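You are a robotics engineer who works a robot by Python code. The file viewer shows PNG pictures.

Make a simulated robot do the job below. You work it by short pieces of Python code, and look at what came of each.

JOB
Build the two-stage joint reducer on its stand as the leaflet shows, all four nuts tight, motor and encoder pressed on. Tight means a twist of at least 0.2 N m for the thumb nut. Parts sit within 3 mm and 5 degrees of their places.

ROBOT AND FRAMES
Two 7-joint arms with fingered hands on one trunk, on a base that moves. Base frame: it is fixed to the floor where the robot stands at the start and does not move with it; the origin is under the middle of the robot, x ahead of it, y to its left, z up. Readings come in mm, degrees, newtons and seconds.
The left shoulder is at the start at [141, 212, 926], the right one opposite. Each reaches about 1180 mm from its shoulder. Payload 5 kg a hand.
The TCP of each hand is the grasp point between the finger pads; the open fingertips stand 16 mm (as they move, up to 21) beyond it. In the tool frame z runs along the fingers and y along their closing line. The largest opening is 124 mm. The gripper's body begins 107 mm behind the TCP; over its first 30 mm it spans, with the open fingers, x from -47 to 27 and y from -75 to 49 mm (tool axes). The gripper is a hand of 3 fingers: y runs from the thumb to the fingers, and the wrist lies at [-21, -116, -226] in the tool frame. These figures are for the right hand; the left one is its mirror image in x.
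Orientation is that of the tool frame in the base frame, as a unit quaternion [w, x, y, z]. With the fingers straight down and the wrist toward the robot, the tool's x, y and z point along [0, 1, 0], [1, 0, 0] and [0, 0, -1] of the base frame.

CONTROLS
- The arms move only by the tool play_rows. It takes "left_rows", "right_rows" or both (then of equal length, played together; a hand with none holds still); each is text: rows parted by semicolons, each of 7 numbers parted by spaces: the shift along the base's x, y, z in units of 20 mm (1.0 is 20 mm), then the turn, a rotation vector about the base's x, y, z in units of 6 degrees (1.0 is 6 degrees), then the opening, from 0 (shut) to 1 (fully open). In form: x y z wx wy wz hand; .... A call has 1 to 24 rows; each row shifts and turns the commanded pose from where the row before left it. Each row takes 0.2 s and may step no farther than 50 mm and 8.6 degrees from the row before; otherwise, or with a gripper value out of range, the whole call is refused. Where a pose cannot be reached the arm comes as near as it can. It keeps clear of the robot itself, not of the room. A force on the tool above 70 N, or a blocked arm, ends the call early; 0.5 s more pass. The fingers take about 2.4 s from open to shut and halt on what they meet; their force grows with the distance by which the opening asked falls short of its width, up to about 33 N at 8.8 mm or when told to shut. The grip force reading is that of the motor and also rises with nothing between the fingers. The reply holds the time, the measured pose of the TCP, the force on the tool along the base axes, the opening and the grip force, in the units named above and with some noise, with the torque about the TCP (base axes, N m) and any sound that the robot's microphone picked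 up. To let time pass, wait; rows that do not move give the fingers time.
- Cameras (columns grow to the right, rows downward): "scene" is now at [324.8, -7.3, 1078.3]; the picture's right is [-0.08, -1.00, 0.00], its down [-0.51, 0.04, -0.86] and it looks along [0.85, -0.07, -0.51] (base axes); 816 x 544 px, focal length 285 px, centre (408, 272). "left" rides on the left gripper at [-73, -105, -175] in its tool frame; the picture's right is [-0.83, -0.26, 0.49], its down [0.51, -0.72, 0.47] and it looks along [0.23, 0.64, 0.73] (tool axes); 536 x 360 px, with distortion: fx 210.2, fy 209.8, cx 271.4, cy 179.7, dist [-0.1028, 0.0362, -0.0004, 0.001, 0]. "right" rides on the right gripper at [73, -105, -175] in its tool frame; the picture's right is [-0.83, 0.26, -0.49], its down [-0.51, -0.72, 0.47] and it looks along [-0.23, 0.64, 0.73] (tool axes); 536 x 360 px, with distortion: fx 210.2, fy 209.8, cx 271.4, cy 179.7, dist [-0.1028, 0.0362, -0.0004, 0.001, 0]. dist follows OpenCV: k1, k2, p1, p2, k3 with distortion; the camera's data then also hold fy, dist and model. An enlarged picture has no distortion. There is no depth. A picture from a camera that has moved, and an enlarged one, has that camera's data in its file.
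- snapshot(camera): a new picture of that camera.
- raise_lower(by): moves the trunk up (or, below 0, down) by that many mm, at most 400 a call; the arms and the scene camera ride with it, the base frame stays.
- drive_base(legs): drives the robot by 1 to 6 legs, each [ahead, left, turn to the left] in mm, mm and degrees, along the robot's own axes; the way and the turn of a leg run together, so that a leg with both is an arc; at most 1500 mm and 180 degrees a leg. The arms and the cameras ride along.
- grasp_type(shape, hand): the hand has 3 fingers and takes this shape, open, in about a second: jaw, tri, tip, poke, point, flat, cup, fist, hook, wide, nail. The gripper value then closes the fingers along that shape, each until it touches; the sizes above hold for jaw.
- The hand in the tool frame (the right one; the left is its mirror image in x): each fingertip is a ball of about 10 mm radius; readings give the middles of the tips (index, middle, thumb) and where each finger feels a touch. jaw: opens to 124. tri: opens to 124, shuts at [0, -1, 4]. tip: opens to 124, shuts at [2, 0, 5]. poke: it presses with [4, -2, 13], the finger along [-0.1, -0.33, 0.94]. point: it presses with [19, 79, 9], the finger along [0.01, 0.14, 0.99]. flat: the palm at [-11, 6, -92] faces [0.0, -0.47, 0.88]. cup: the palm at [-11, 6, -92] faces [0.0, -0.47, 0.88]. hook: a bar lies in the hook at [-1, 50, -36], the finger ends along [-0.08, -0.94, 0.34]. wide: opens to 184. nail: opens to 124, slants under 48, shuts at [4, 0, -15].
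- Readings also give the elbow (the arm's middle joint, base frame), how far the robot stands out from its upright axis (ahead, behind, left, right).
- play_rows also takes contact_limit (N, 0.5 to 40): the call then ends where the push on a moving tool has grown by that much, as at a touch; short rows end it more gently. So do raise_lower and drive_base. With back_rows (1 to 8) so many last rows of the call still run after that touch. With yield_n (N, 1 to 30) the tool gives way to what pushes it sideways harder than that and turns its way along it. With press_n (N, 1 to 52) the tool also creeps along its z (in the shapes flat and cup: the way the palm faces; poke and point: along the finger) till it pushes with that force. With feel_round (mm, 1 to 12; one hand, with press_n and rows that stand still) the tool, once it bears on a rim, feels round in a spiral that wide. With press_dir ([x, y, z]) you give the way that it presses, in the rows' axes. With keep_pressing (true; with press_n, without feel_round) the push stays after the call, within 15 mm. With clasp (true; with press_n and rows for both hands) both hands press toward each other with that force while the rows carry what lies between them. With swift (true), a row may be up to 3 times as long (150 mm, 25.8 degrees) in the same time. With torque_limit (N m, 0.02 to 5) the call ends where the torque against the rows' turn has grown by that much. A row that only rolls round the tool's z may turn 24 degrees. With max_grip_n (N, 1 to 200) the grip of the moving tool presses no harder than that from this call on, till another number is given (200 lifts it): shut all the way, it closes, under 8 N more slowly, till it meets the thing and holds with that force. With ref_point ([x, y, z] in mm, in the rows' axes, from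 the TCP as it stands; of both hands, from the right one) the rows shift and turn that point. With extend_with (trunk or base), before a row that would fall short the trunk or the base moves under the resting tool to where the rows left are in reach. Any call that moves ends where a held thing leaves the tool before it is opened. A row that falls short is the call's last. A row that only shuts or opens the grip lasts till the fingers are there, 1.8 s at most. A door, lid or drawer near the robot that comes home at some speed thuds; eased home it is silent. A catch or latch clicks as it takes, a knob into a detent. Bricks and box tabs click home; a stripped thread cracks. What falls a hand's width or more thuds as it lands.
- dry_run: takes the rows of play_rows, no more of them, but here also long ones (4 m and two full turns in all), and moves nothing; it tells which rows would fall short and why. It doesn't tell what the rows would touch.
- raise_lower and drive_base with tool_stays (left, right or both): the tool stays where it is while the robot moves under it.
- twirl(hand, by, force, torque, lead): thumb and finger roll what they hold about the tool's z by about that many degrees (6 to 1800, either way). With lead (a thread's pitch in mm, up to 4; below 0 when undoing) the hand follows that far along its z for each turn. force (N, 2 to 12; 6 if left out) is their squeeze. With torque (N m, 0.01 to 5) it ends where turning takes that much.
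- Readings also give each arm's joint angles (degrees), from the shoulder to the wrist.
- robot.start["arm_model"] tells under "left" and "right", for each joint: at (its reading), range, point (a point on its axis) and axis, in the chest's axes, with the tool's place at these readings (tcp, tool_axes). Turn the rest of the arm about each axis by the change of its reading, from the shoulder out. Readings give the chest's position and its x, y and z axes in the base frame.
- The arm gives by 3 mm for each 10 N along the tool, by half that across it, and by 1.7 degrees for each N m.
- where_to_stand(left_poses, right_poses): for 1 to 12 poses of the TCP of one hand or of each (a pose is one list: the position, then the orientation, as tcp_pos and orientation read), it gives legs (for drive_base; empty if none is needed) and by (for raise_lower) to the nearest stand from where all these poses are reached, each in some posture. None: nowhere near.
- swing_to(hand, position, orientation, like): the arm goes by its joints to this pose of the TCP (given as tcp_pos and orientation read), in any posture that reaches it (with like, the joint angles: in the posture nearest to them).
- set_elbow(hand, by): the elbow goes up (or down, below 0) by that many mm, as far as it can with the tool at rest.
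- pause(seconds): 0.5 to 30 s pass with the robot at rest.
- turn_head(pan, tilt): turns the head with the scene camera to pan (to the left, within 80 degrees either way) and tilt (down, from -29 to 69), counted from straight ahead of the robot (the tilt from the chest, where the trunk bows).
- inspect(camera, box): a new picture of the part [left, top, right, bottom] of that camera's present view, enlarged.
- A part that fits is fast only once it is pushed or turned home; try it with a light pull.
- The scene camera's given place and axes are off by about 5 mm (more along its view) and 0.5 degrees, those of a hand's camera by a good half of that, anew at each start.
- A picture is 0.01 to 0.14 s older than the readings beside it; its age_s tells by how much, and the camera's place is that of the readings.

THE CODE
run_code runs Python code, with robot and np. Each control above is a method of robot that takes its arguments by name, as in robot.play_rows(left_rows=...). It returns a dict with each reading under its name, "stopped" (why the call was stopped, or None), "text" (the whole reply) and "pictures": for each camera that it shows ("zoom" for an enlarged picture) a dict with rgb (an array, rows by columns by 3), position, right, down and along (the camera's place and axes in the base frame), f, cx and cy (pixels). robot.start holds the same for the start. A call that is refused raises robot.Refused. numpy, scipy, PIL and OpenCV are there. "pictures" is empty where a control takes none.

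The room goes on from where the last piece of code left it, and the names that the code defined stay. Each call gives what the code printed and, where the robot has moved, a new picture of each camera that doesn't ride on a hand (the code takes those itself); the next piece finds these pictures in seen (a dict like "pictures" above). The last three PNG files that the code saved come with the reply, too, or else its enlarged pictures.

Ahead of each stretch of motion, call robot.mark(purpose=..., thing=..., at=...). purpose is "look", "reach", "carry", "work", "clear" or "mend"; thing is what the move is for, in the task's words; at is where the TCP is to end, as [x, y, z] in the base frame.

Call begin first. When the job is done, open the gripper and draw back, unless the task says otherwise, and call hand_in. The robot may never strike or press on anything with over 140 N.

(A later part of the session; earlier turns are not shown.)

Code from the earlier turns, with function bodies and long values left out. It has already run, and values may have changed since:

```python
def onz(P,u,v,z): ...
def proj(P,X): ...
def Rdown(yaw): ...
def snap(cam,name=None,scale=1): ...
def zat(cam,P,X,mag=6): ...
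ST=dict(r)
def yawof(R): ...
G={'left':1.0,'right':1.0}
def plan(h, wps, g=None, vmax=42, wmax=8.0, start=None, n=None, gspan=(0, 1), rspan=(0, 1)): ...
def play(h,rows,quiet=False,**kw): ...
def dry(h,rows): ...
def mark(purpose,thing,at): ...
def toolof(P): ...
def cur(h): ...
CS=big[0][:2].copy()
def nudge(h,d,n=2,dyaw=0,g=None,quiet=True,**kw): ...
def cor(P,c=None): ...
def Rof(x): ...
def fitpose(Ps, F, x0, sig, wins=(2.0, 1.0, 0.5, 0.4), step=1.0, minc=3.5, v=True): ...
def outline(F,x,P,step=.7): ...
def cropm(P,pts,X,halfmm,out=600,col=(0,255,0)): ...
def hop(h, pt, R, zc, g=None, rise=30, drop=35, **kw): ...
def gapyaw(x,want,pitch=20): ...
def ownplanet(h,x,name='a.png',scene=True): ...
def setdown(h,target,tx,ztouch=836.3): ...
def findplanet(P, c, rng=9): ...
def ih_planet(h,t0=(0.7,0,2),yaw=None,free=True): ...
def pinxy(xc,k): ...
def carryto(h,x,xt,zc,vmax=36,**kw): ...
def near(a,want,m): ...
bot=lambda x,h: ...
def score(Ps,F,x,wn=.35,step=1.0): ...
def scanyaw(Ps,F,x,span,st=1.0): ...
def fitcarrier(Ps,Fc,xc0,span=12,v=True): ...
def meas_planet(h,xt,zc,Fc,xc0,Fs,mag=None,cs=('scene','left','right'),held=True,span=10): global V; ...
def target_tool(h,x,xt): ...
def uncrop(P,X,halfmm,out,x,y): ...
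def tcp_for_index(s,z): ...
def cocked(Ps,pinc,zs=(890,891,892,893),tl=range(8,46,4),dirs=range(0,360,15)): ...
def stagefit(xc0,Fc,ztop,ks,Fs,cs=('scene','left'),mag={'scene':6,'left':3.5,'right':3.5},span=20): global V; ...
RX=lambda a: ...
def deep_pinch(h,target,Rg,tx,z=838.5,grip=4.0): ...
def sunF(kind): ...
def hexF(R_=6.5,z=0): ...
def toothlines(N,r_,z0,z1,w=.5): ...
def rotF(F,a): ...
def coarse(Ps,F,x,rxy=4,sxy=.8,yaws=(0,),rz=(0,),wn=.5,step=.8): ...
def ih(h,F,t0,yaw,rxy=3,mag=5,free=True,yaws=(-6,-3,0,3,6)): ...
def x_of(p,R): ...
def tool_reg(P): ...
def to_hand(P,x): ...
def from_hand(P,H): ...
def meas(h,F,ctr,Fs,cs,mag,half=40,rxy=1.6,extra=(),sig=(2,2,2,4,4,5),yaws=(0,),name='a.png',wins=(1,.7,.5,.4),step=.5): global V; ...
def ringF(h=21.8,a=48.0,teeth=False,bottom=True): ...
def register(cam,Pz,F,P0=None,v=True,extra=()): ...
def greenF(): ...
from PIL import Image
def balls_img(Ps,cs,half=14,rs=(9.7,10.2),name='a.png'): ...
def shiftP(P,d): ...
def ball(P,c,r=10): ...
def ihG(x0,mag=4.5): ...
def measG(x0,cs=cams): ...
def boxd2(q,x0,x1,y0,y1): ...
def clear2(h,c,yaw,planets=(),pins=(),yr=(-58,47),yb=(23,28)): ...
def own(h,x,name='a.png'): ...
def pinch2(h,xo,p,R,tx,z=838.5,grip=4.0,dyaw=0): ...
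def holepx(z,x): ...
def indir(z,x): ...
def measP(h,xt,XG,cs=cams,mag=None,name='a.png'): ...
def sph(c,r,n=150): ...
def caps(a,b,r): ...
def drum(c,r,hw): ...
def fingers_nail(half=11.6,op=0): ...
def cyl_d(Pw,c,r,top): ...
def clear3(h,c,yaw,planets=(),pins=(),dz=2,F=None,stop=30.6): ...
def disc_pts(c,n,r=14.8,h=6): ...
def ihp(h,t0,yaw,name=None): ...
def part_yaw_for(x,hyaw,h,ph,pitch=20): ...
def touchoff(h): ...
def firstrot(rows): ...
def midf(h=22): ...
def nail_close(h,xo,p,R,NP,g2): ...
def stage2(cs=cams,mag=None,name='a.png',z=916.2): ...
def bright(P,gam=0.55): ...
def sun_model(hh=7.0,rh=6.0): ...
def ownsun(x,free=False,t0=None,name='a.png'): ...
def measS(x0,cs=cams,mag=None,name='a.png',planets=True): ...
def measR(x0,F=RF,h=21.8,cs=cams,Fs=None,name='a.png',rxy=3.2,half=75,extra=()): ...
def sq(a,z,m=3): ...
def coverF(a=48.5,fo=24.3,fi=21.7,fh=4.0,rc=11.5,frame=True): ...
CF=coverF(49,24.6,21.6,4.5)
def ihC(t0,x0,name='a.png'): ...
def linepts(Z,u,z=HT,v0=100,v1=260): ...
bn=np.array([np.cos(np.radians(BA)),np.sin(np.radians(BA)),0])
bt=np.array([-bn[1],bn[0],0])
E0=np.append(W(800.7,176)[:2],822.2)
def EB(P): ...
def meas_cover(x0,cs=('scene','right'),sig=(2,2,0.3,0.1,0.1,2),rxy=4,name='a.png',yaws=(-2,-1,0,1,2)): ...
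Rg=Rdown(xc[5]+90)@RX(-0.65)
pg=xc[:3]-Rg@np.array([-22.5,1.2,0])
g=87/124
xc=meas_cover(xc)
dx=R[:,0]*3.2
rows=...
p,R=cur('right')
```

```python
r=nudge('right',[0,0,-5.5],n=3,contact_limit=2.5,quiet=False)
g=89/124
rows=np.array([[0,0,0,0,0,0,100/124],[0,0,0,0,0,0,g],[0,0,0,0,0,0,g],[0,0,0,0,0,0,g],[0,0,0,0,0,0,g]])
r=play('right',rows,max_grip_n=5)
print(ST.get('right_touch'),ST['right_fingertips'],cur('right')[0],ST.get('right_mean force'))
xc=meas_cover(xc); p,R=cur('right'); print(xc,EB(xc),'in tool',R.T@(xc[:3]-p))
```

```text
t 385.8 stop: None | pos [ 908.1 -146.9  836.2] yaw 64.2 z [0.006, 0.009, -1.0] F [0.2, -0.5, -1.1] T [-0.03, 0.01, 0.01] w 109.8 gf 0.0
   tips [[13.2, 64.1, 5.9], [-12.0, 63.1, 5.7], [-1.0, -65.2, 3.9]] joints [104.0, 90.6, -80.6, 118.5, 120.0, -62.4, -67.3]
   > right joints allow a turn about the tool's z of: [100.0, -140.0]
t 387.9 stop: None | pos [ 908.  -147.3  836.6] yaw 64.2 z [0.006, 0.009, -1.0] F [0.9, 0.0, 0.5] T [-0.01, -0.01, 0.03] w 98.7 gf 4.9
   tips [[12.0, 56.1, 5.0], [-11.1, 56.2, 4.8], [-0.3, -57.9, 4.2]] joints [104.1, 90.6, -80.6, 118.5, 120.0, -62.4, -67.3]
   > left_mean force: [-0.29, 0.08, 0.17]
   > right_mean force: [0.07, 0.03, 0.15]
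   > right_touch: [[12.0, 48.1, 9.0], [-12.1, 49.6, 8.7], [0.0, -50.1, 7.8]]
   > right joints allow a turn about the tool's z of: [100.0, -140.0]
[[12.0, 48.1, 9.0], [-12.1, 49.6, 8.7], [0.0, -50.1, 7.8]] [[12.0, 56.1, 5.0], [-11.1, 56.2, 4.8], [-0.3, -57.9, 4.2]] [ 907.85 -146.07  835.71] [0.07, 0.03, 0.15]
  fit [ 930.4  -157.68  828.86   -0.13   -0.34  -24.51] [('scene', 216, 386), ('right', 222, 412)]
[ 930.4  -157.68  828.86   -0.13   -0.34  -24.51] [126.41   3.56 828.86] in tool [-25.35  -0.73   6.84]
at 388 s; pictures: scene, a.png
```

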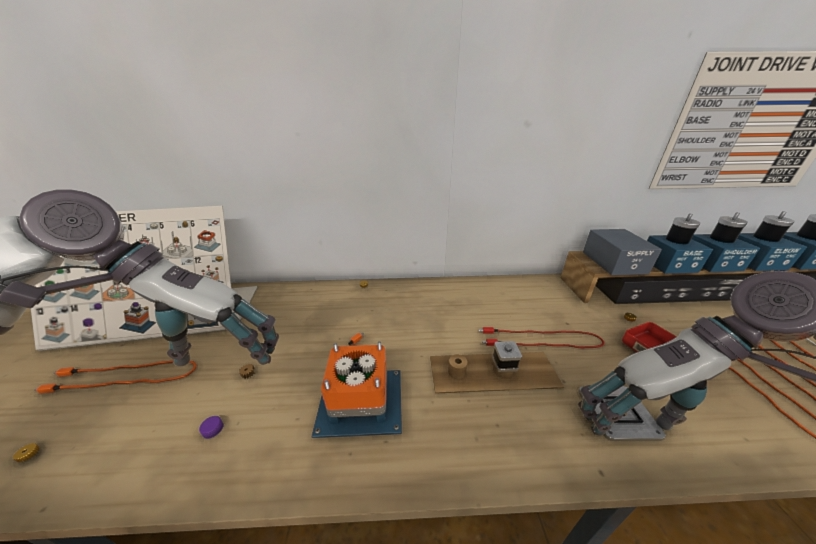

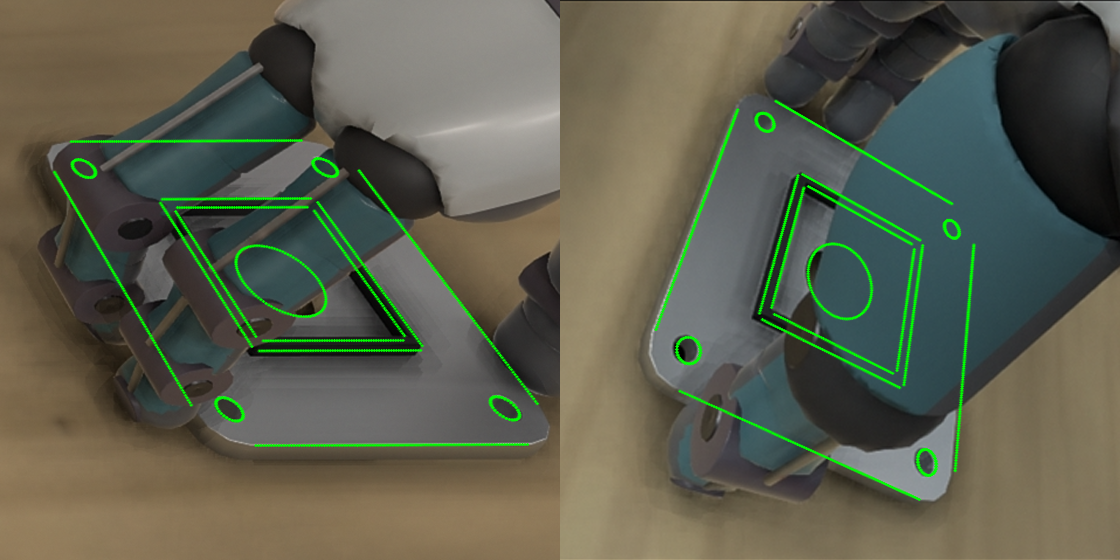

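```python
xe=xc.copy(); xe[:2]=(E0+25*bn+0*bt)[:2]; xe[5]=-16.0; xe[2]-=0.6
pt,Rt=target_tool('right',xc,xe)
mark('carry','cover',pt)
rows=plan('right',[(pt,Rt)],vmax=14); print(len(rows),rows.sum(0))
r=play('right',rows)
print(ST.get('right_touch'),ST['right_fingertips'],cur('right')[0])
xc=meas_cover(xe+[0,0,0.6,0,0,0],rxy=6,yaws=(-3,-1.5,0,1.5)); p,R=cur('right'); print(xc,EB(xc),'in tool',R.T@(xc[:3]-p))
```

```text
10 [-4.84  1.57 -0.03 -0.01  0.    1.42  7.18]
t 389.5 stop: stopped in row 6 (right hand): the held thing left the tool; the commanded pose is now the measured one | pos [ 870.3 -134.5  836. ] yaw 67.4 z [0.009, 0.006, -1.0] F [0.2, 0.0, 1.1] T [0.01, 0.03, 0.03] w 86.4 gf 4.6
   tips [[12.8, 52.0, 5.4], [-11.7, 51.6, 4.1], [-0.1, -51.0, 3.9]] joints [102.2, 94.7, -80.0, 122.7, 120.9, -62.7, -70.8]
   > right_touch: [-, [-17.8, 45.8, 8.5], [5.4, -58.0, 16.2]]
   > right joints allow a turn about the tool's z of: [80.0, -140.0]
   > stopped in row 6 (right hand): the held thing left the tool; the commanded pose is now the measured one
[None, [-17.8, 45.8, 8.5], [5.4, -58.0, 16.2]] [[12.8, 52.0, 5.4], [-11.7, 51.6, 4.1], [-0.1, -51.0, 3.9]] [ 871.11 -133.22  835.4 ]
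  fit [ 836.07 -117.09  828.75   -0.09   -0.28  -17.16] [('scene', 32, 67), ('right', 63, 175)]
[ 836.07 -117.09  828.75   -0.09   -0.28  -17.16] [ 23.75   5.67 828.75] in tool [38.57  1.39  6.48]
at 389 s; pictures: scene, a.png
```

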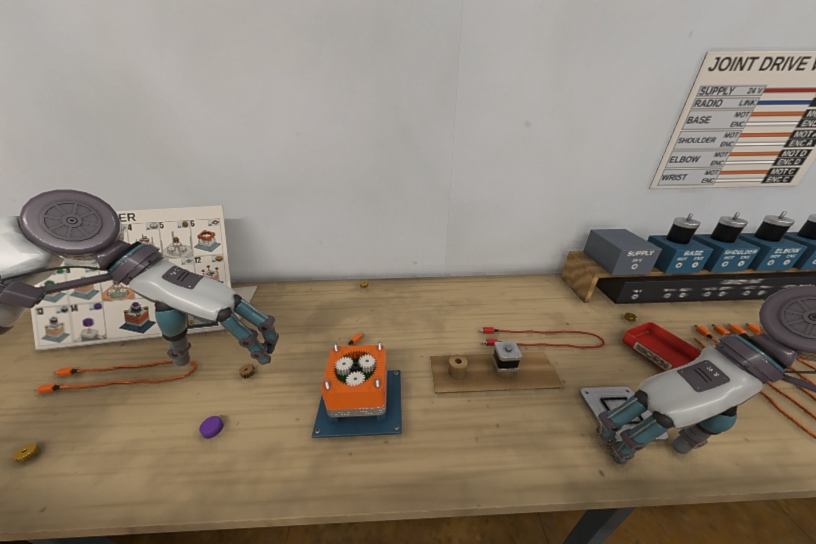

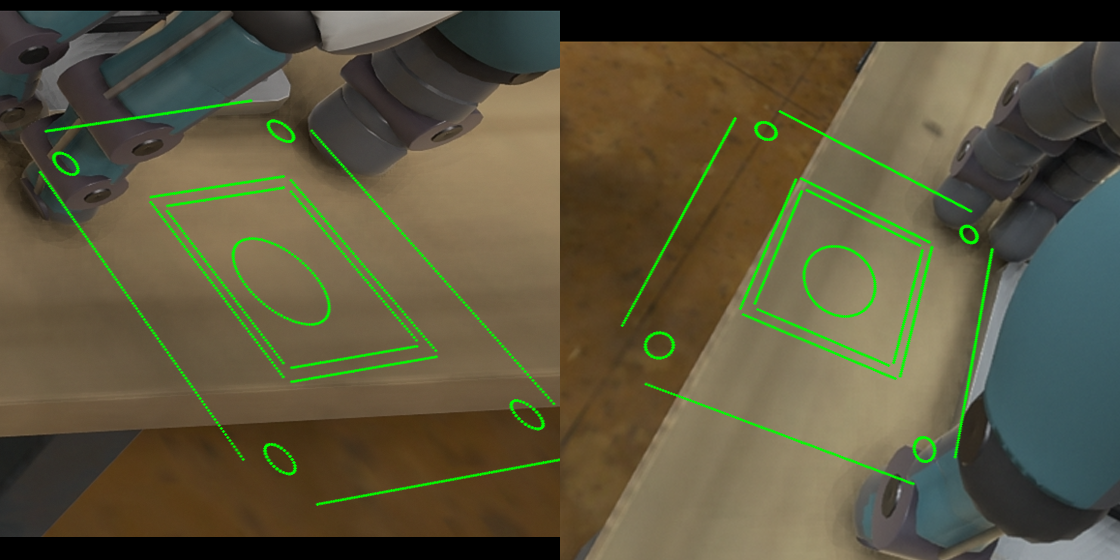

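```python
xc=np.array([929.0,-157.0,829.2,0,0,-24.5])
xc=meas_cover(xc,cs=('scene',),sig=(3,3,0.05,0.05,0.05,3),rxy=8,yaws=(-4,-2,0,2,4,6)); print(EB(xc))
P=snap('scene'); Z=zat('scene',P,np.array([990,-170,823]),3.2)
print(EB(onz(cor(P),563,387,826)),EB(onz(cor(P),545,351,826)),EB(onz(cor(P),624,341,823)),EB(onz(cor(P),660,368,823)))
Image.fromarray(Z['rgb']).save('b.png')
```

```text
fit [ 928.16 -157.94  829.21   -0.03    0.03  -22.32] [('scene', 254, 399)]
[124.44   2.47 829.21]
[179.92  77.45 826.  ] [271.72  70.5  826.  ] [ 295.5  -125.91  823.  ] [ 217.2 -146.9  823. ]
at 389 s; pictures: a.png, b.png
```

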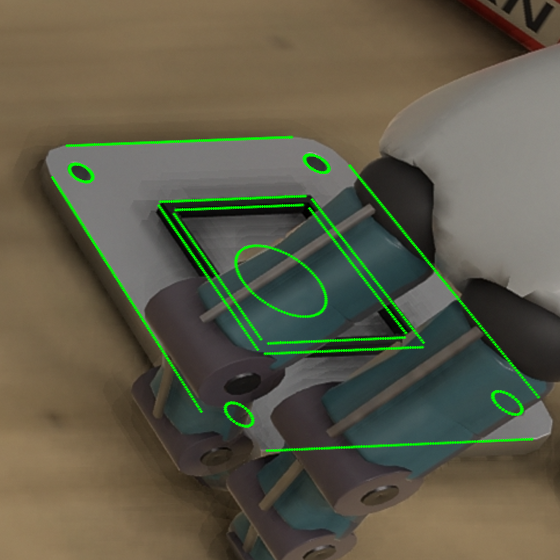

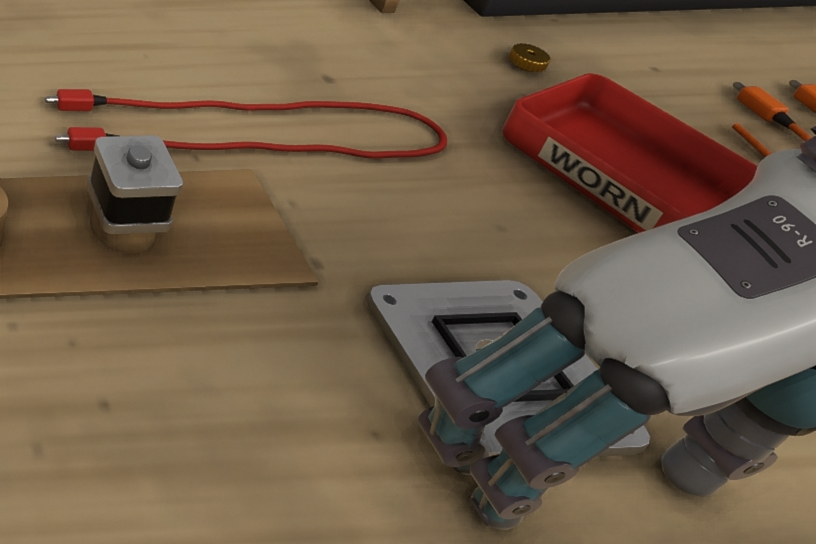

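```python
p,R=cur('right')
Rp=Rdown(xc[5]+90-8.9)@RX(-0.9)
pp=xc[:3]-Rp@np.array([67.0,-8.3,0]); pp[2]=837.5
mark('reach','cover',pp)
wps=[(p+[-2,1,14],R),(p+[12,-5,25],R),(pp+[-10,4,24],Rp),(pp+[1,0,13],Rp),(pp,Rp)]
rows=plan('right',wps,g=50/124,vmax=22,gspan=(0.2,0.8),rspan=(0.15,0.8))
print(np.round(np.cumsum(rows[:,:3],0)*20+p,1), rows[:,6]); print(dry('right',rows))
```

```text
[[ 869.9 -132.6  839.6]
 [ 869.1 -132.2  849.9]
 [ 883.2 -138.3  860.4]
 [ 900.8 -146.2  860.9]
 [ 920.2 -155.1  861.2]
 [ 940.1 -164.4  861.4]
 [ 959.3 -173.   861.5]
 [ 976.7 -180.4  861.5]
 [ 990.5 -185.5  852. ]
 [ 990.4 -185.6  841.6]
 [ 989.8 -185.6  837.5]] [0.72 0.72 0.68 0.63 0.58 0.54 0.49 0.44 0.4  0.4  0.4 ]
True
at 389 s; pictures: scene
```

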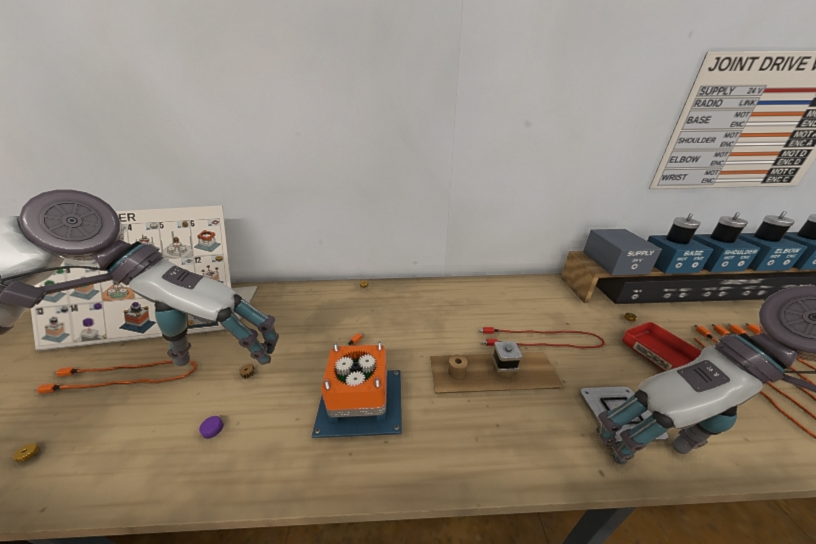

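```python
r=play('right',rows,max_grip_n=200)
p,R=cur('right'); print(p,pp-p,ST.get('right_touch'))
xc=meas_cover(xc,rxy=3); print(EB(xc),'in tool',R.T@(xc[:3]-p))
tp=np.array(ST['right_fingertips']); 
Rc_=Rof(xc)
for t in tp: print(np.round(Rc_.T@(p+R@(t+np.array([-0.5,0.5,-2]))-xc[:3]),1))
```

```text
t 392.2 stop: None | pos [ 989.6 -185.8  838. ] yaw 58.8 z [0.004, 0.013, -1.0] F [-0.8, 1.0, -0.8] T [0.03, 0.01, -0.01] w 49.6 gf 0.0
   tips [[11.7, 34.1, 4.8], [-11.9, 33.2, 5.2], [-0.3, -36.0, 4.1]] joints [100.9, 81.9, -74.3, 107.3, 118.3, -64.0, -62.9]
   > right joints allow a turn about the tool's z of: [200.0, -140.0]
[ 990.   -184.68  836.48] [-0.24 -0.9   1.02] None
  fit [ 928.39 -159.09  828.78   -0.12    0.04  -22.1 ] [('scene', 425, 636), ('right', 507, 787)]
[125.08   1.5  828.78] in tool [ 65.94 -10.09   7.77]
[61.1 35.4  5.5]
[84.3 30.8  5. ]
[ 61.9 -35.7   5. ]
at 392 s; pictures: scene, a.png
```

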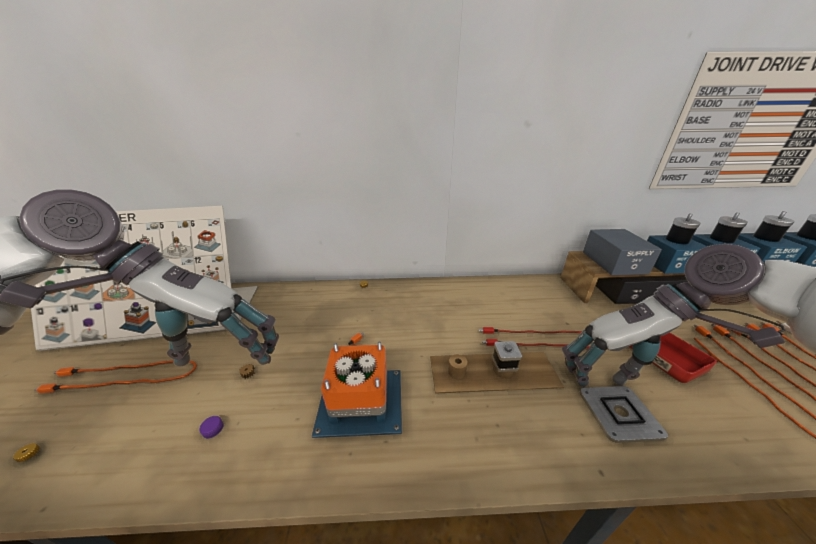

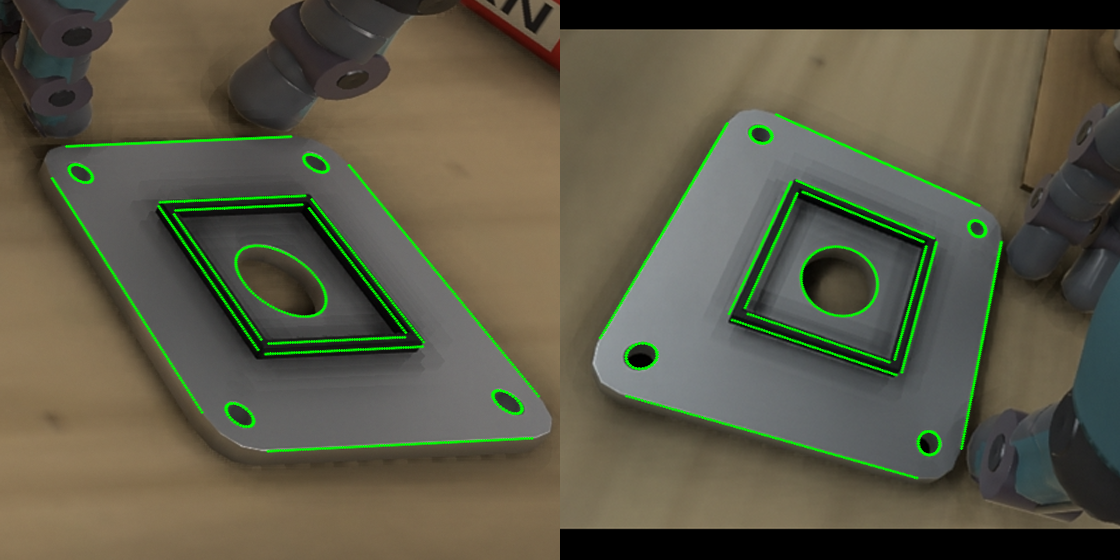

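```python
p,R=cur('right')
xin=xc.copy(); xin[3:5]=0; xin[:2]+=4.2*Rof(xc)[:2,0]   # where the cover would sit when touching the tips
xe=xin.copy(); xe[:2]=(E0+25*bn-3.5*bt)[:2]; xe[5]=-16.0; xe[2]-=0.6
pt,Rt=target_tool('right',xin,xe)
mark('carry','cover',pt)
p1=p-4.2*Rof(xc)[:,0]+[0,0,-0.6]
rows=plan('right',[(p1,R),(pt,Rt)],vmax=13); print(len(rows),rows.sum(0))
r=play('right',rows)
print(ST.get('right_touch'),ST['right_fingertips'],cur('right')[0])
xc=meas_cover(xe+[0,0,0.6,0,0,0],rxy=6,yaws=(-3,-1.5,0,1.5,3)); p,R=cur('right'); print(xc,EB(xc),'in tool',R.T@(xc[:3]-p))
```

```text
11 [-4.81  2.04 -0.03  0.    0.    1.02  4.44]
t 394.9 stop: None | pos [ 893.7 -146.5  837.6] yaw 64.5 z [0.007, 0.013, -1.0] F [1.0, -0.1, 1.6] T [0.0, 0.01, 0.0] w 50.3 gf 0.0
   tips [[13.2, 34.6, 4.9], [-11.9, 33.2, 5.2], [-0.3, -36.0, 4.1]] joints [96.5, 92.7, -73.8, 119.9, 121.1, -61.9, -68.6]
   > right_touch: [[19.7, 34.7, 10.2], -, [8.0, -37.6, 8.3]]
   > right joints allow a turn about the tool's z of: [90.0, -140.0]
[[19.7, 34.7, 10.2], None, [8.0, -37.6, 8.3]] [[13.2, 34.6, 4.9], [-11.9, 33.2, 5.2], [-0.3, -36.0, 4.1]] [ 893.63 -143.15  837.41]
  fit [ 833.41 -123.84  829.74   -0.16    0.06  -16.36] [('scene', 494, 653), ('right', 390, 751)]
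[ 833.41 -123.84  829.74   -0.16    0.06  -16.36] [ 23.82  -1.57 829.74] in tool [62.69 -8.58  7.47]
at 395 s; pictures: scene, a.png
```

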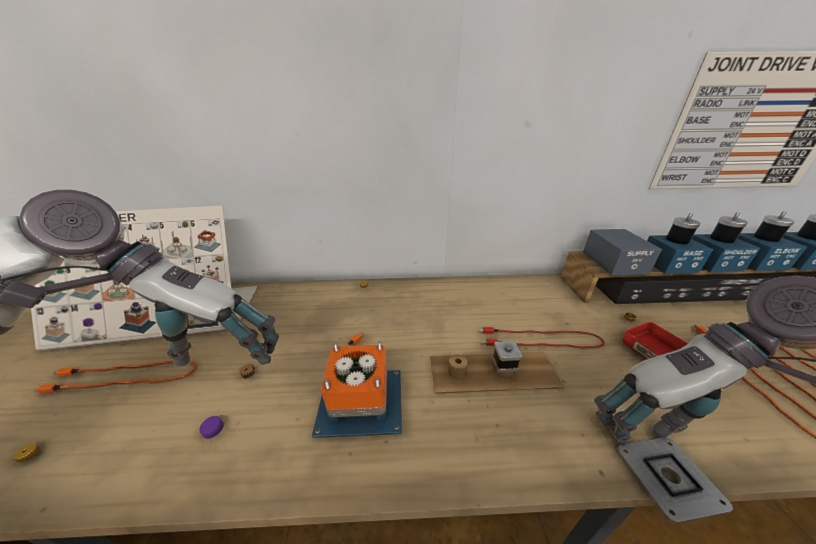

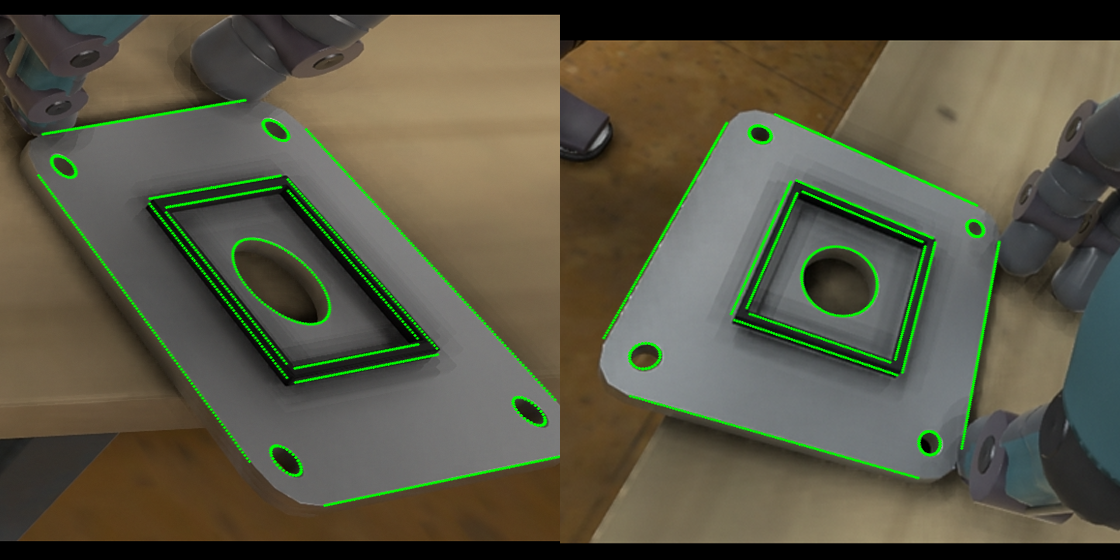

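```python
def edge_in(xc):
    P=snap('right'); Z=zat('right',P,xc[:3],2.0); Q=cor(Z); im=Z['rgb'].astype(float)
    from scipy.ndimage import map_coordinates
    out=[]
    for v in list(np.arange(-110,-62,6))+list(np.arange(66,130,6)):
        us=np.arange(-8,8,0.1); 
        px=np.array([proj(Q,np.append((E0+u*bn+v*bt)[:2],xc[2]-7.1)) for u in us])
        if px.min()<2 or px[:,0].max()>im.shape[1]-2 or px[:,1].max()>im.shape[0]-2: continue
        s=map_coordinates(im[:,:,1]+im[:,:,2],[px[:,1],px[:,0]],order=1); gr=np.convolve(np.gradient(s),np.ones(9)/9,'same')
        k=np.argmax(gr[5:-5])+5; out.append((v,us[k],gr[k]*10))
    return np.array(out)
eo=edge_in(xc); print(np.round(eo,1).T)
ue=np.polyval(np.polyfit(eo[:,0],eo[:,1],1),0); print('edge',ue,'margin',EB(xc)[0]-ue)
```

```text
[[-86.  -80.  -74.  -68.   66.   72.   78.   84.   90.   96.  102.  108.  114.  120.  126. ]
 [ -0.1  -0.1  -0.   -0.2  -0.3  -0.2  -0.1  -0.2  -0.3  -0.3  -0.2  -0.1  -0.4  -0.4  -0.3]
 [100.6 132.6 102.7  94.3 118.8  97.7  89.1  99.9 133.9 112.  125.2 110.5 140.8 136.1 132. ]]
edge -0.16591035667048468 margin 23.98652044919538
at 395 s; pictures: 2159_zoom.png
```

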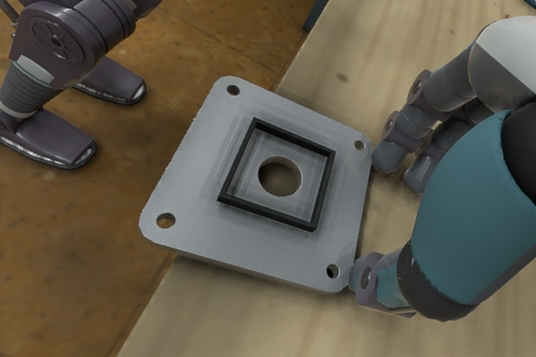

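```python
xe=xc.copy(); xe[:3]-=15.5*Rof(xc)[:,0]*[1,1,0]; xe[5]+=0.4
pt,Rt=target_tool('right',xc,xe)
rows=plan('right',[(pt,Rt)],vmax=4.5); print(len(rows),rows.sum(0))
r=play('right',rows)
xc=meas_cover(xe,rxy=3); p,R=cur('right'); print(xc,EB(xc),'in tool',R.T@(xc[:3]-p))
eo=edge_in(xc); ue=np.polyval(np.polyfit(eo[:,0],eo[:,1],1),0); print('edge',ue,'margin',EB(xc)[0]-ue)
```

```text
5 [-0.74  0.24 -0.    0.    0.    0.07  2.02]
t 396.2 stop: None | pos [ 876.8 -140.1  837.6] yaw 64.9 z [0.009, 0.012, -1.0] F [1.1, -0.4, 0.5] T [0.01, -0.01, -0.04] w 49.5 gf 0.1
   tips [[11.8, 35.7, 5.5], [-11.9, 33.2, 5.2], [-0.3, -36.0, 4.1]] joints [96.0, 94.5, -73.9, 121.6, 121.5, -61.5, -69.6]
   > right_touch: [[19.8, 32.9, 11.3], -, [7.6, -36.7, 9.3]]
   > right joints allow a turn about the tool's z of: [80.0, -140.0]
  fit [ 818.9  -120.38  828.7    -0.17   -0.01  -16.36] [('scene', 531, 687), ('right', 153, 646)]
[ 818.9  -120.38  828.7    -0.17   -0.01  -16.36] [  9.08  -3.83 828.7 ] in tool [61.61 -7.14  8.83]
edge -1.9798720209779053 margin 11.058262247077092
at 396 s; pictures: scene, a.png
```

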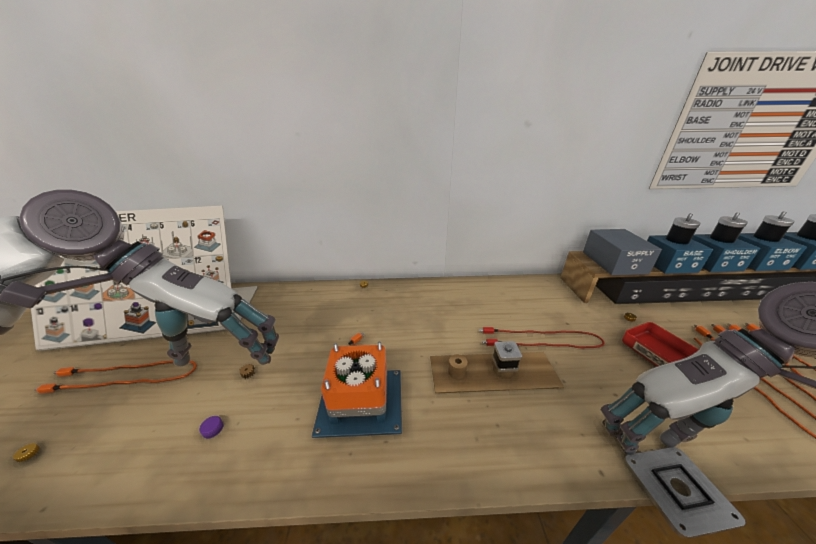

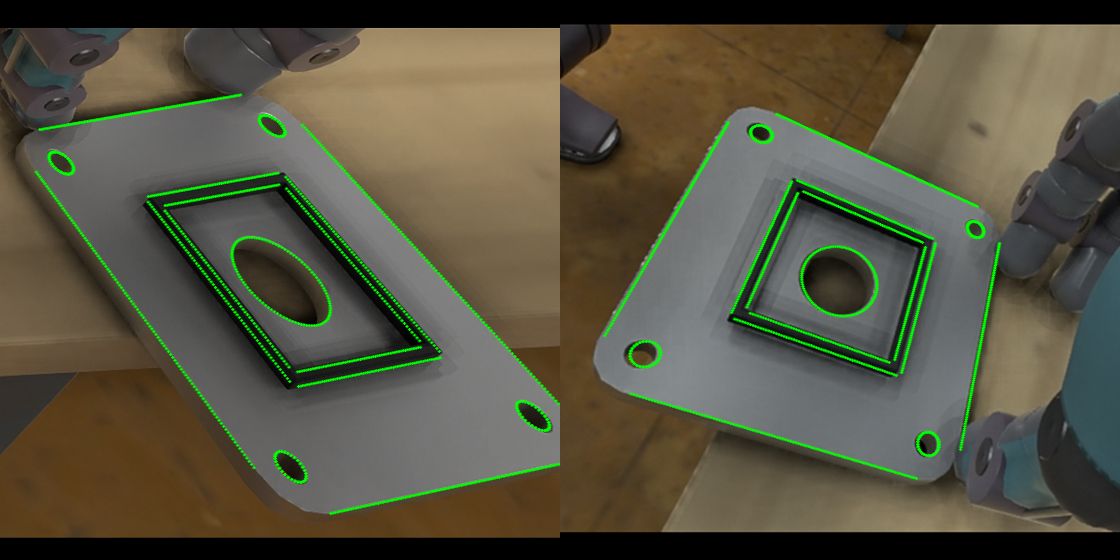

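```python
from scipy.ndimage import map_coordinates
def cov1(x0,cam='right',mag=2.0,sig=(3,3,0.05,0.05,0.05,2),rxy=4):
    P=snap(cam); Z=zat(cam,P,x0[:3],mag)
    o=coarse([Z],CF,np.array(x0,float),rxy=rxy,yaws=(-1,0,1))
    o2=fitpose([Z],CF,o,list(sig),v=True); x=np.array(o2 if not isinstance(o2,tuple) else o2[0])
    return x,Z
def edge1(Z,x):
    Q=cor(Z); im=Z['rgb'].astype(float); out=[]
    for v in list(np.arange(-110,-62,6))+list(np.arange(66,130,6)):
        us=np.arange(-8,8,0.1)
        px=np.array([proj(Q,np.append((E0+u*bn+v*bt)[:2],x[2]-7.1)) for u in us])
        if px.min()<2 or px[:,0].max()>im.shape[1]-2 or px[:,1].max()>im.shape[0]-2: continue
        s=map_coordinates(im[:,:,1]+im[:,:,2],[px[:,1],px[:,0]],order=1); gr=np.convolve(np.gradient(s),np.ones(9)/9,'same')
        k=np.argmax(gr[5:-5])+5; out.append((v,us[k],gr[k]*10))
    eo=np.array(out); return np.polyval(np.polyfit(eo[:,0],eo[:,1],1),0)
x1,Z=cov1(xc,sig=(3,3,2,0.05,0.05,2)); ue=edge1(Z,x1); pc,Rc=toolof(Z)
print('margin',EB(x1)[0]-ue,'in tool',Rc.T@(x1[:3]-pc))
D=23.0
Rg=Rdown(xc[5]+90)@RX(-0.65)
pg=xc[:3]-2*Rof(xc)[:,0]-Rg@np.array([-D,0,0]); pg[2]=xc[2]-3.5+3.3
print(pg,EB(pg))
for t in ([12,63,0],[-12,63,0],[0,-64,0],[-12,57,0],[0,-58,0]): print(EB(pg+Rg@np.array(t)))
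```

```text
fit [ 817.93 -120.37  829.     -0.07    0.02  -16.34] [('right', 474, 841)]
margin 10.175148882082931 in tool [62.5  -7.54  8.52]
[ 794.91 -113.34  828.5 ] [-15.8   -6.33 828.5 ]
[-34.03  55.15 829.22]
[-10.15  57.55 829.22]
[ -9.4  -70.   827.78]
[ -9.55  51.58 829.15]
[-10.   -64.04 827.84]
at 396 s; pictures: 2172_zoom.png
```

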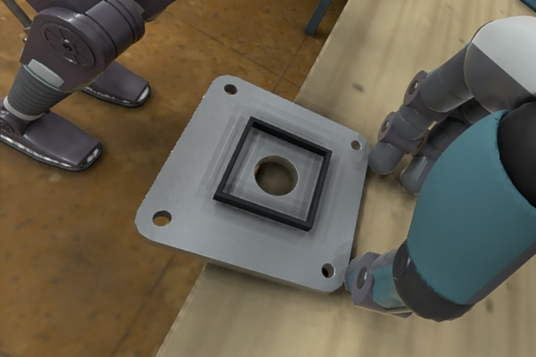

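```python
p,R=cur('right'); ax=Rof(xc)[:,0]*[1,1,0]
r=nudge('right',-2.8*ax,n=2)
x1,Z=cov1(x1-np.append(2.8*ax,[0,0,0]),sig=(3,3,2,0.05,0.05,2)); ue=edge1(Z,x1); pc,Rc=toolof(Z)
print('margin',EB(x1)[0]-ue,'in tool',Rc.T@(x1[:3]-pc))
xc=x1.copy(); xc[3:5]=0
Rg=Rdown(xc[5]+90)@RX(-0.65)
pg=xc[:3]-Rg@np.array([-D,-0.5,-1.6])
mark('reach','cover',pg)
p,R=pc,Rc
wps=[(p+3*ax+[0,0,8],R),(p+1*ax+[0,0,22],R),(pg+[0,0,30]+12*ax,Rg),(pg+[0,0,18],Rg)]
rows=plan('right',wps,g=109/124,vmax=20,gspan=(0.2,0.75),rspan=(0.2,0.9))
print(np.round(np.cumsum(rows[:,:3],0)*20+p,1), rows[:,6]); print(dry('right',rows))
```

```text
fit [ 816.99 -119.2   828.07   -0.02    0.05  -16.26] [('right', 479, 842)]
margin 7.371950364289333 in tool [62.84 -7.44  7.81]
[[ 878.5 -139.6  838.9]
 [ 879.7 -139.9  848.4]
 [ 876.8 -139.   858. ]
 [ 866.8 -135.7  858. ]
 [ 850.9 -130.3  857.8]
 [ 832.6 -124.1  857.4]
 [ 815.4 -118.4  856.9]
 [ 803.1 -114.6  854.9]
 [ 797.  -112.8  847.2]
 [ 795.1 -112.3  844.5]] [0.4  0.4  0.49 0.58 0.66 0.75 0.84 0.88 0.88 0.88]
True
at 397 s; pictures: scene, 2176_zoom.png
```

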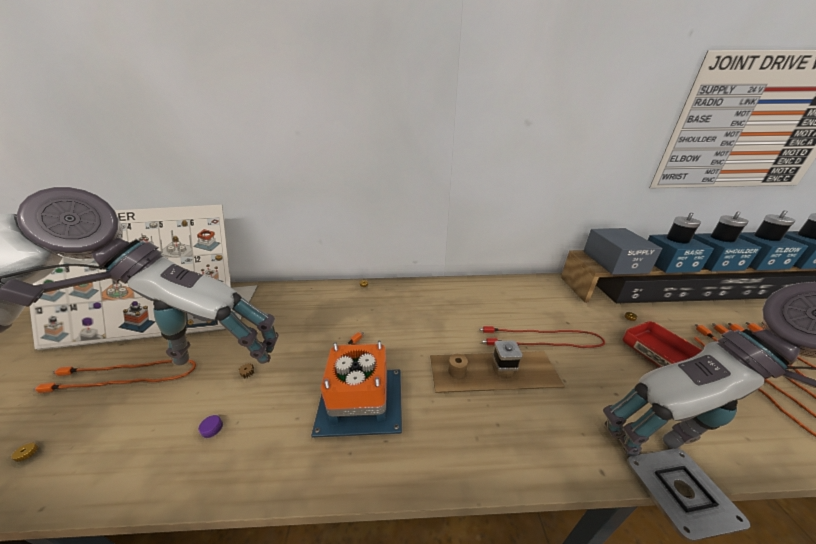

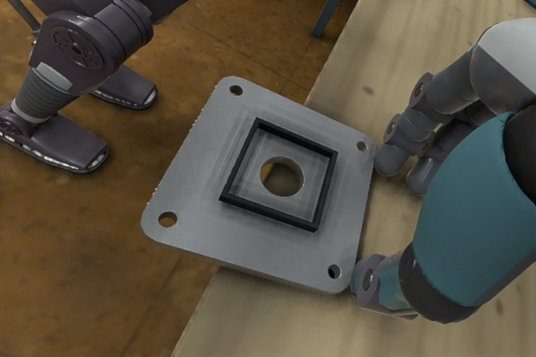

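```python
wps=[(p+3*ax+[0,0,8],R),(p+1*ax+[0,0,22],R),(pg+[0,0,31]+12*ax,Rg),(pg+[0,0,22],Rg)]
rows=plan('right',wps,g=109/124,vmax=20,gspan=(0.2,0.7),rspan=(0.2,0.9))
r=play('right',rows)
x1,Z=cov1(xc,sig=(3,3,2,0.05,0.05,2)); ue=edge1(Z,x1); pc,Rc=toolof(Z)
print('margin',EB(x1)[0]-ue,'in tool',Rc.T@(x1[:3]-pc),'yaw diff',yawof(Rc)-90-x1[5])
for t in ST['right_fingertips']: 
    w=pc+Rc@(np.array(t)+[0,0,-1.7]); print(np.round(Rof(x1).T@(w-x1[:3]),1),'beyond edge',round(ue-EB(w)[0],1))
```

```text
t 399.3 stop: None | pos [ 792.2 -112.7  850.1] yaw 73.7 z [0.002, 0.014, -1.0] F [-0.2, 0.7, -0.9] T [0.0, 0.0, 0.01] w 109.3 gf 0.1
   tips [[13.2, 64.0, 5.0], [-11.9, 64.1, 5.0], [-1.2, -65.6, 3.8]] joints [99.8, 103.5, -78.7, 129.9, 124.4, -65.6, -78.7]
   > right joints allow a turn about the tool's z of: [60.0, -140.0]
  fit [ 816.64 -120.42  829.03   -0.05   -0.01  -16.33] [('right', 286, 492)]
margin 10.291169908276872 in tool [-24.02  -3.31  20.45] yaw diff 0.06637578351538309
[-37.3  67.   18.1] beyond edge 33.5
[-12.2  67.2  18.1] beyond edge 8.6
[-22.7 -62.6  17.5] beyond edge 6.0
at 399 s; pictures: scene, 2183_zoom.png
```

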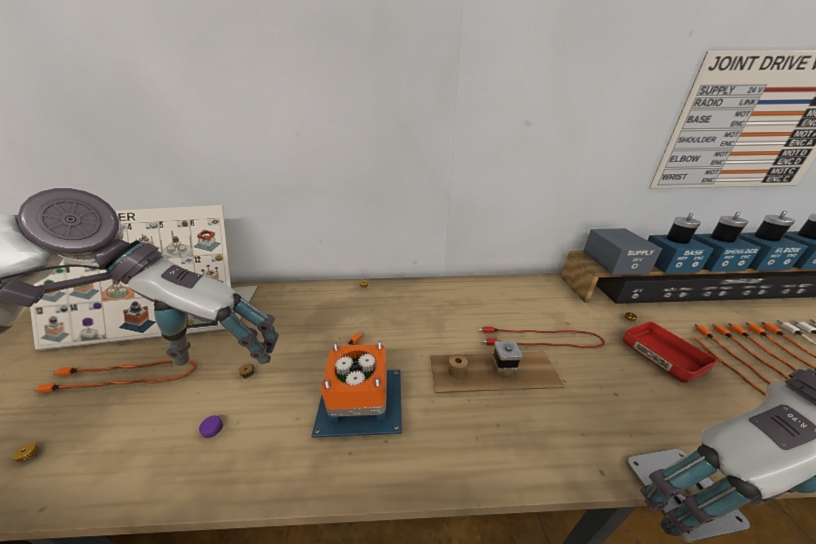

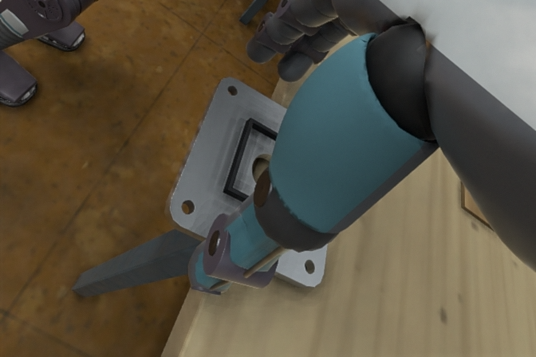

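```python
it=Rc.T@(x1[:3]-pc); d=Rc@(it-np.array([-23.6,-0.6,-1.4])); print(d)
rows=np.zeros((4,7)); rows[:,6]=G['right']
rows[0,:3]=[d[0],d[1],-7]; rows[1,2]=-6; rows[2,2]=(d[2]+13)/2; rows[3,2]=(d[2]+13)/2; rows[:,:3]/=20
r=play('right',rows,contact_limit=2.5)
x1,Z=cov1(x1,sig=(3,3,2,0.05,0.05,2)); pc,Rc=toolof(Z)
print('in tool',Rc.T@(x1[:3]-pc),'yaw diff',yawof(Rc)-90-x1[5])
for t in ST['right_fingertips']: 
    w=pc+Rc@(np.array(t)+[0,0,-1.7]); print(np.round(Rof(x1).T@(w-x1[:3]),1))
```

```text
[ -0.29  -2.45 -21.88]
t 400.6 stop: None | pos [ 793.6 -117.3  827.3] yaw 73.6 z [0.002, 0.014, -1.0] F [0.4, 0.5, 0.2] T [0.02, 0.02, -0.02] w 109.3 gf 0.1
   tips [[13.2, 64.0, 5.0], [-11.9, 64.1, 5.0], [-0.2, -65.3, 4.9]] joints [101.9, 102.5, -84.2, 128.7, 122.5, -64.0, -80.2]
   > right_touch: [-, -, [-9.5, -67.3, 6.8]]
   > right joints allow a turn about the tool's z of: [60.0, -140.0]
  fit [ 816.01 -120.41  829.25   -0.05   -0.    -16.37] [('right', 256, 435)]
in tool [-23.36   0.75  -1.2 ] yaw diff 0.01692508115822733
[-36.6  63.3  -3.6]
[-11.5  63.4  -3.6]
[-23.2 -66.   -5.3]
at 401 s; pictures: scene, 2187_zoom.png
```

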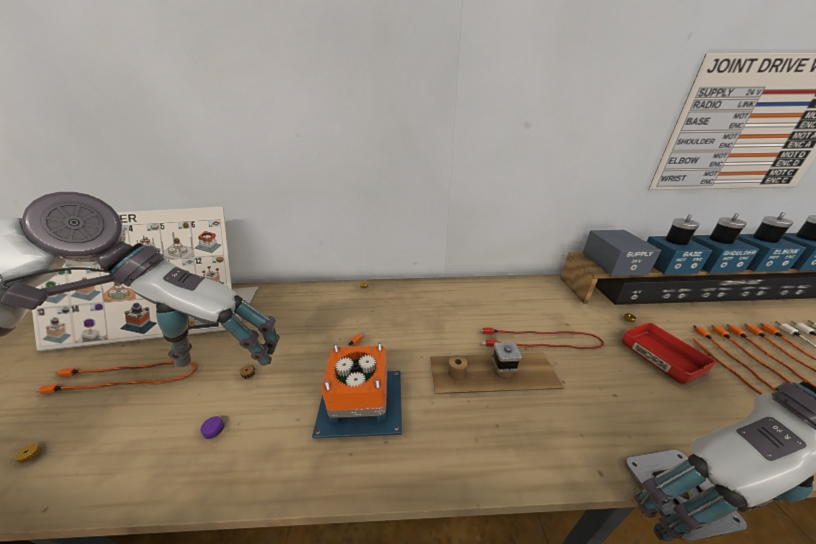

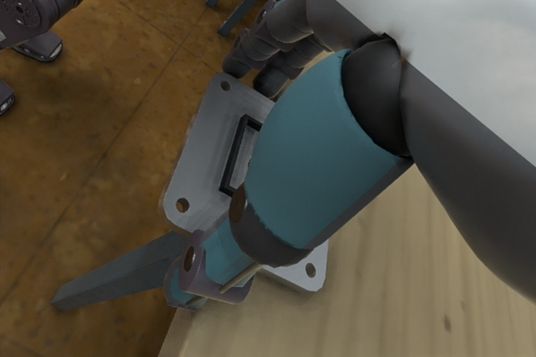

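```python
g=86/124
rows=np.array([[0,0,0,0,0,0,101/124],[0,0,0,0,0,0,101/124],[0,0,0,0,0,0,g],[0,0,0,0,0,0,g],[0,0,0,0,0,0,g],[0,0,0,0,0,0,g]])
r=play('right',rows,max_grip_n=22)
print(np.round(np.array([a if a is not None else [np.nan]*3 for a in ST['right_touch']])-np.array(ST['right_fingertips']),1))
x1,Z=cov1(x1,sig=(3,3,2,1,1,2)); pc,Rc=toolof(Z)
print('in tool',Rc.T@(x1[:3]-pc),'yaw diff',yawof(Rc)-90-x1[5])
```

```text
t 402.1 stop: stopped in row 2 (right hand): the held thing left the tool; the commanded pose is now the measured one | pos [ 793.6 -117.3  827.7] yaw 73.7 z [0.0, 0.014, -1.0] F [0.3, -0.2, -0.8] T [0.0, 0.0, 0.0] w 103.0 gf 0.0
   tips [[13.3, 59.9, 5.0], [-12.0, 60.7, 4.7], [0.6, -61.8, 3.7]] joints [101.9, 102.5, -84.2, 128.7, 122.5, -64.0, -80.2]
   > left_mean force: [0.13, 0.01, 0.3]
   > right_mean force: [0.04, 0.06, 0.02]
   > right joints allow a turn about the tool's z of: [60.0, -140.0]
   > stopped in row 2 (right hand): the held thing left the tool; the commanded pose is now the measured one
Traceback (most recent call last):
  File "code233", line 4, in <module>
    print(np.round(np.array([a if a is not None else [np.nan]*3 for a in ST['right_touch']])-np.array(ST['right_fingertips']),1))
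                                                                         ~~^^^^^^^^^^^^^^^
KeyError: 'right_touch'
at 402 s; pictures: scene
```

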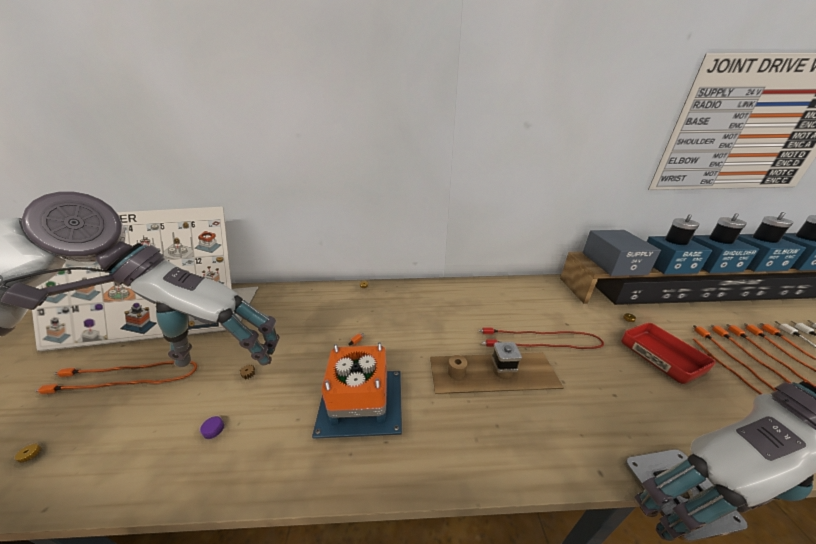

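```python
def toff(h):
    t=ST.get(h+'_touch')
    if t is None: return None
    return np.round(np.array([a if a is not None else [np.nan]*3 for a in t])-np.array(ST[h+'_fingertips']),1).tolist()
rows=np.array([[0,0,0,0,0,0,g]]*5)
r=play('right',rows,max_grip_n=22)
print(toff('right'))
x1,Z=cov1(x1,sig=(3,3,2,1,1,2)); pc,Rc=toolof(Z)
print('in tool',Rc.T@(x1[:3]-pc),'yaw diff',yawof(Rc)-90-x1[5])
```

```text
t 403.8 stop: None | pos [ 793.6 -117.3  827.3] yaw 73.7 z [-0.0, 0.012, -1.0] F [-0.9, 0.5, 0.8] T [-0.08, -0.02, 0.01] w 91.4 gf 21.8
   tips [[11.8, 55.4, 4.7], [-13.2, 57.2, 5.3], [-0.6, -55.9, 3.6]] joints [101.9, 102.5, -84.2, 128.8, 122.4, -63.9, -80.2]
   > left_mean force: [0.03, 0.12, -0.12]
   > right_mean force: [-0.05, 0.15, 0.22]
   > right_touch: [[12.1, 50.1, 4.8], [-12.6, 49.7, 5.2], [-0.1, -48.8, 4.7]]
   > right joints allow a turn about the tool's z of: [60.0, -140.0]
[[0.3, -5.3, 0.1], [0.6, -7.5, -0.1], [0.5, 7.1, 1.1]]
  fit [ 815.72 -120.92  829.67   -0.04    0.08  -16.61] [('right', 208, 429)]
in tool [-23.25   0.12  -1.67] yaw diff 0.28680540956061407
at 404 s; pictures: scene, 2193_zoom.png
```

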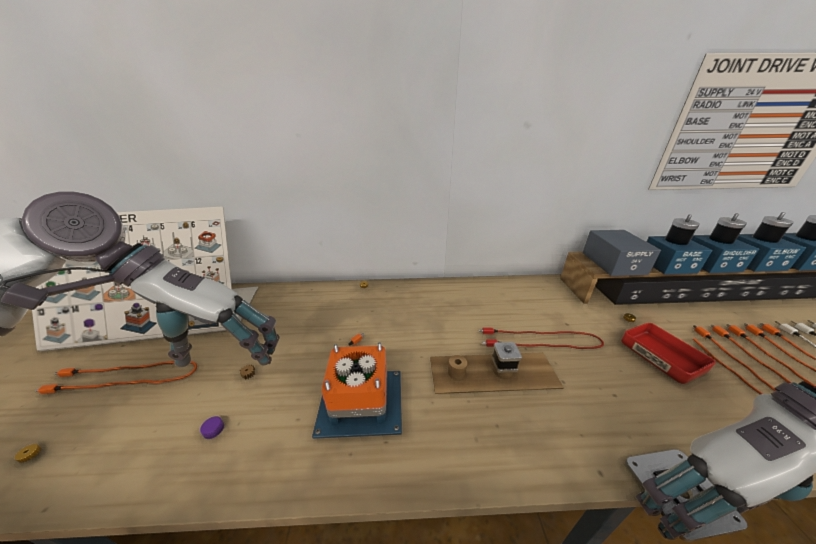

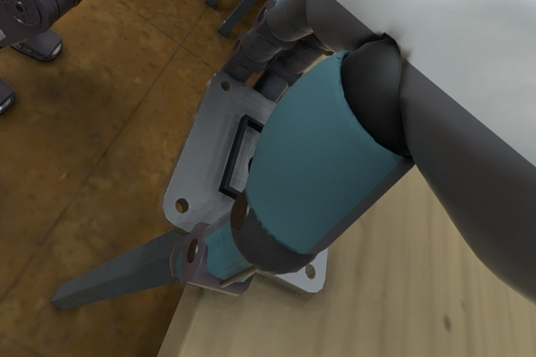

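```python
mark('carry','cover',[CS[0]-22,CS[1]+9,950])
rows=np.array([[0,0,1.5/20,0,0,0,g],[0,0,2/20,0,0,0,g],[0,0,1.5/20,0,0,0,g],[0,0,0,0,0,0,g],[0,0,0,0,0,0,g]])
r=play('right',rows)
print(toff('right'))
def inhand(x0,sig=(3,3,3,4,4,2),mag=2.0):
    P=snap('right'); Z=zat('right',P,x0[:3],mag)
    o=coarse([Z],CF,np.array(x0,float),rxy=2,yaws=(0,),rz=(-2,-1,0,1))
    x=np.array(fitpose([Z],CF,o,list(sig),wins=(2.5,2,1,0.5,0.4),v=True)); pc,Rc=toolof(Z)
    print('in tool',Rc.T@(x[:3]-pc),'normal in tool',np.degrees((Rc.T@Rof(x)[:,2])[:2]),'yaw diff',yawof(Rc)-90-x[5])
    o=outline(CF,x,Z); Image.fromarray(cropm(Z,o if not isinstance(o,tuple) else o[0],x[:3],85,640)).save('a.png')
    return x,pc,Rc
x1,pc,Rc=inhand(x1+[0,0,4.5,0,0,0])
```

```text
t 404.9 stop: None | pos [ 792.1 -115.2  832.8] yaw 73.7 z [0.0, 0.014, -1.0] F [-0.9, -0.3, -2.4] T [0.01, -0.01, 0.01] w 92.4 gf 21.6
   tips [[13.2, 55.5, 4.8], [-12.4, 56.8, 4.4], [-1.2, -55.7, 4.0]] joints [102.0, 102.6, -83.6, 128.9, 122.8, -64.5, -79.8]
   > left_mean force: [-0.03, 0.33, -0.11]
   > right_mean force: [0.21, -0.17, -1.89]
   > right_touch: [[12.7, 49.1, 5.0], [-12.2, 49.9, 4.9], [-0.3, -48.4, 4.3]]
   > right joints allow a turn about the tool's z of: [60.0, -140.0]
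[[-0.5, -6.4, 0.2], [0.2, -6.9, 0.5], [0.9, 7.3, 0.3]]
  fit [ 815.89 -119.6   834.04    0.75    2.32  -16.03] [('right', 214, 396)]
in tool [-23.48   0.12  -0.71] normal in tool [-2.24  0.61] yaw diff -0.25208115424760535
at 405 s; pictures: scene, a.png
```

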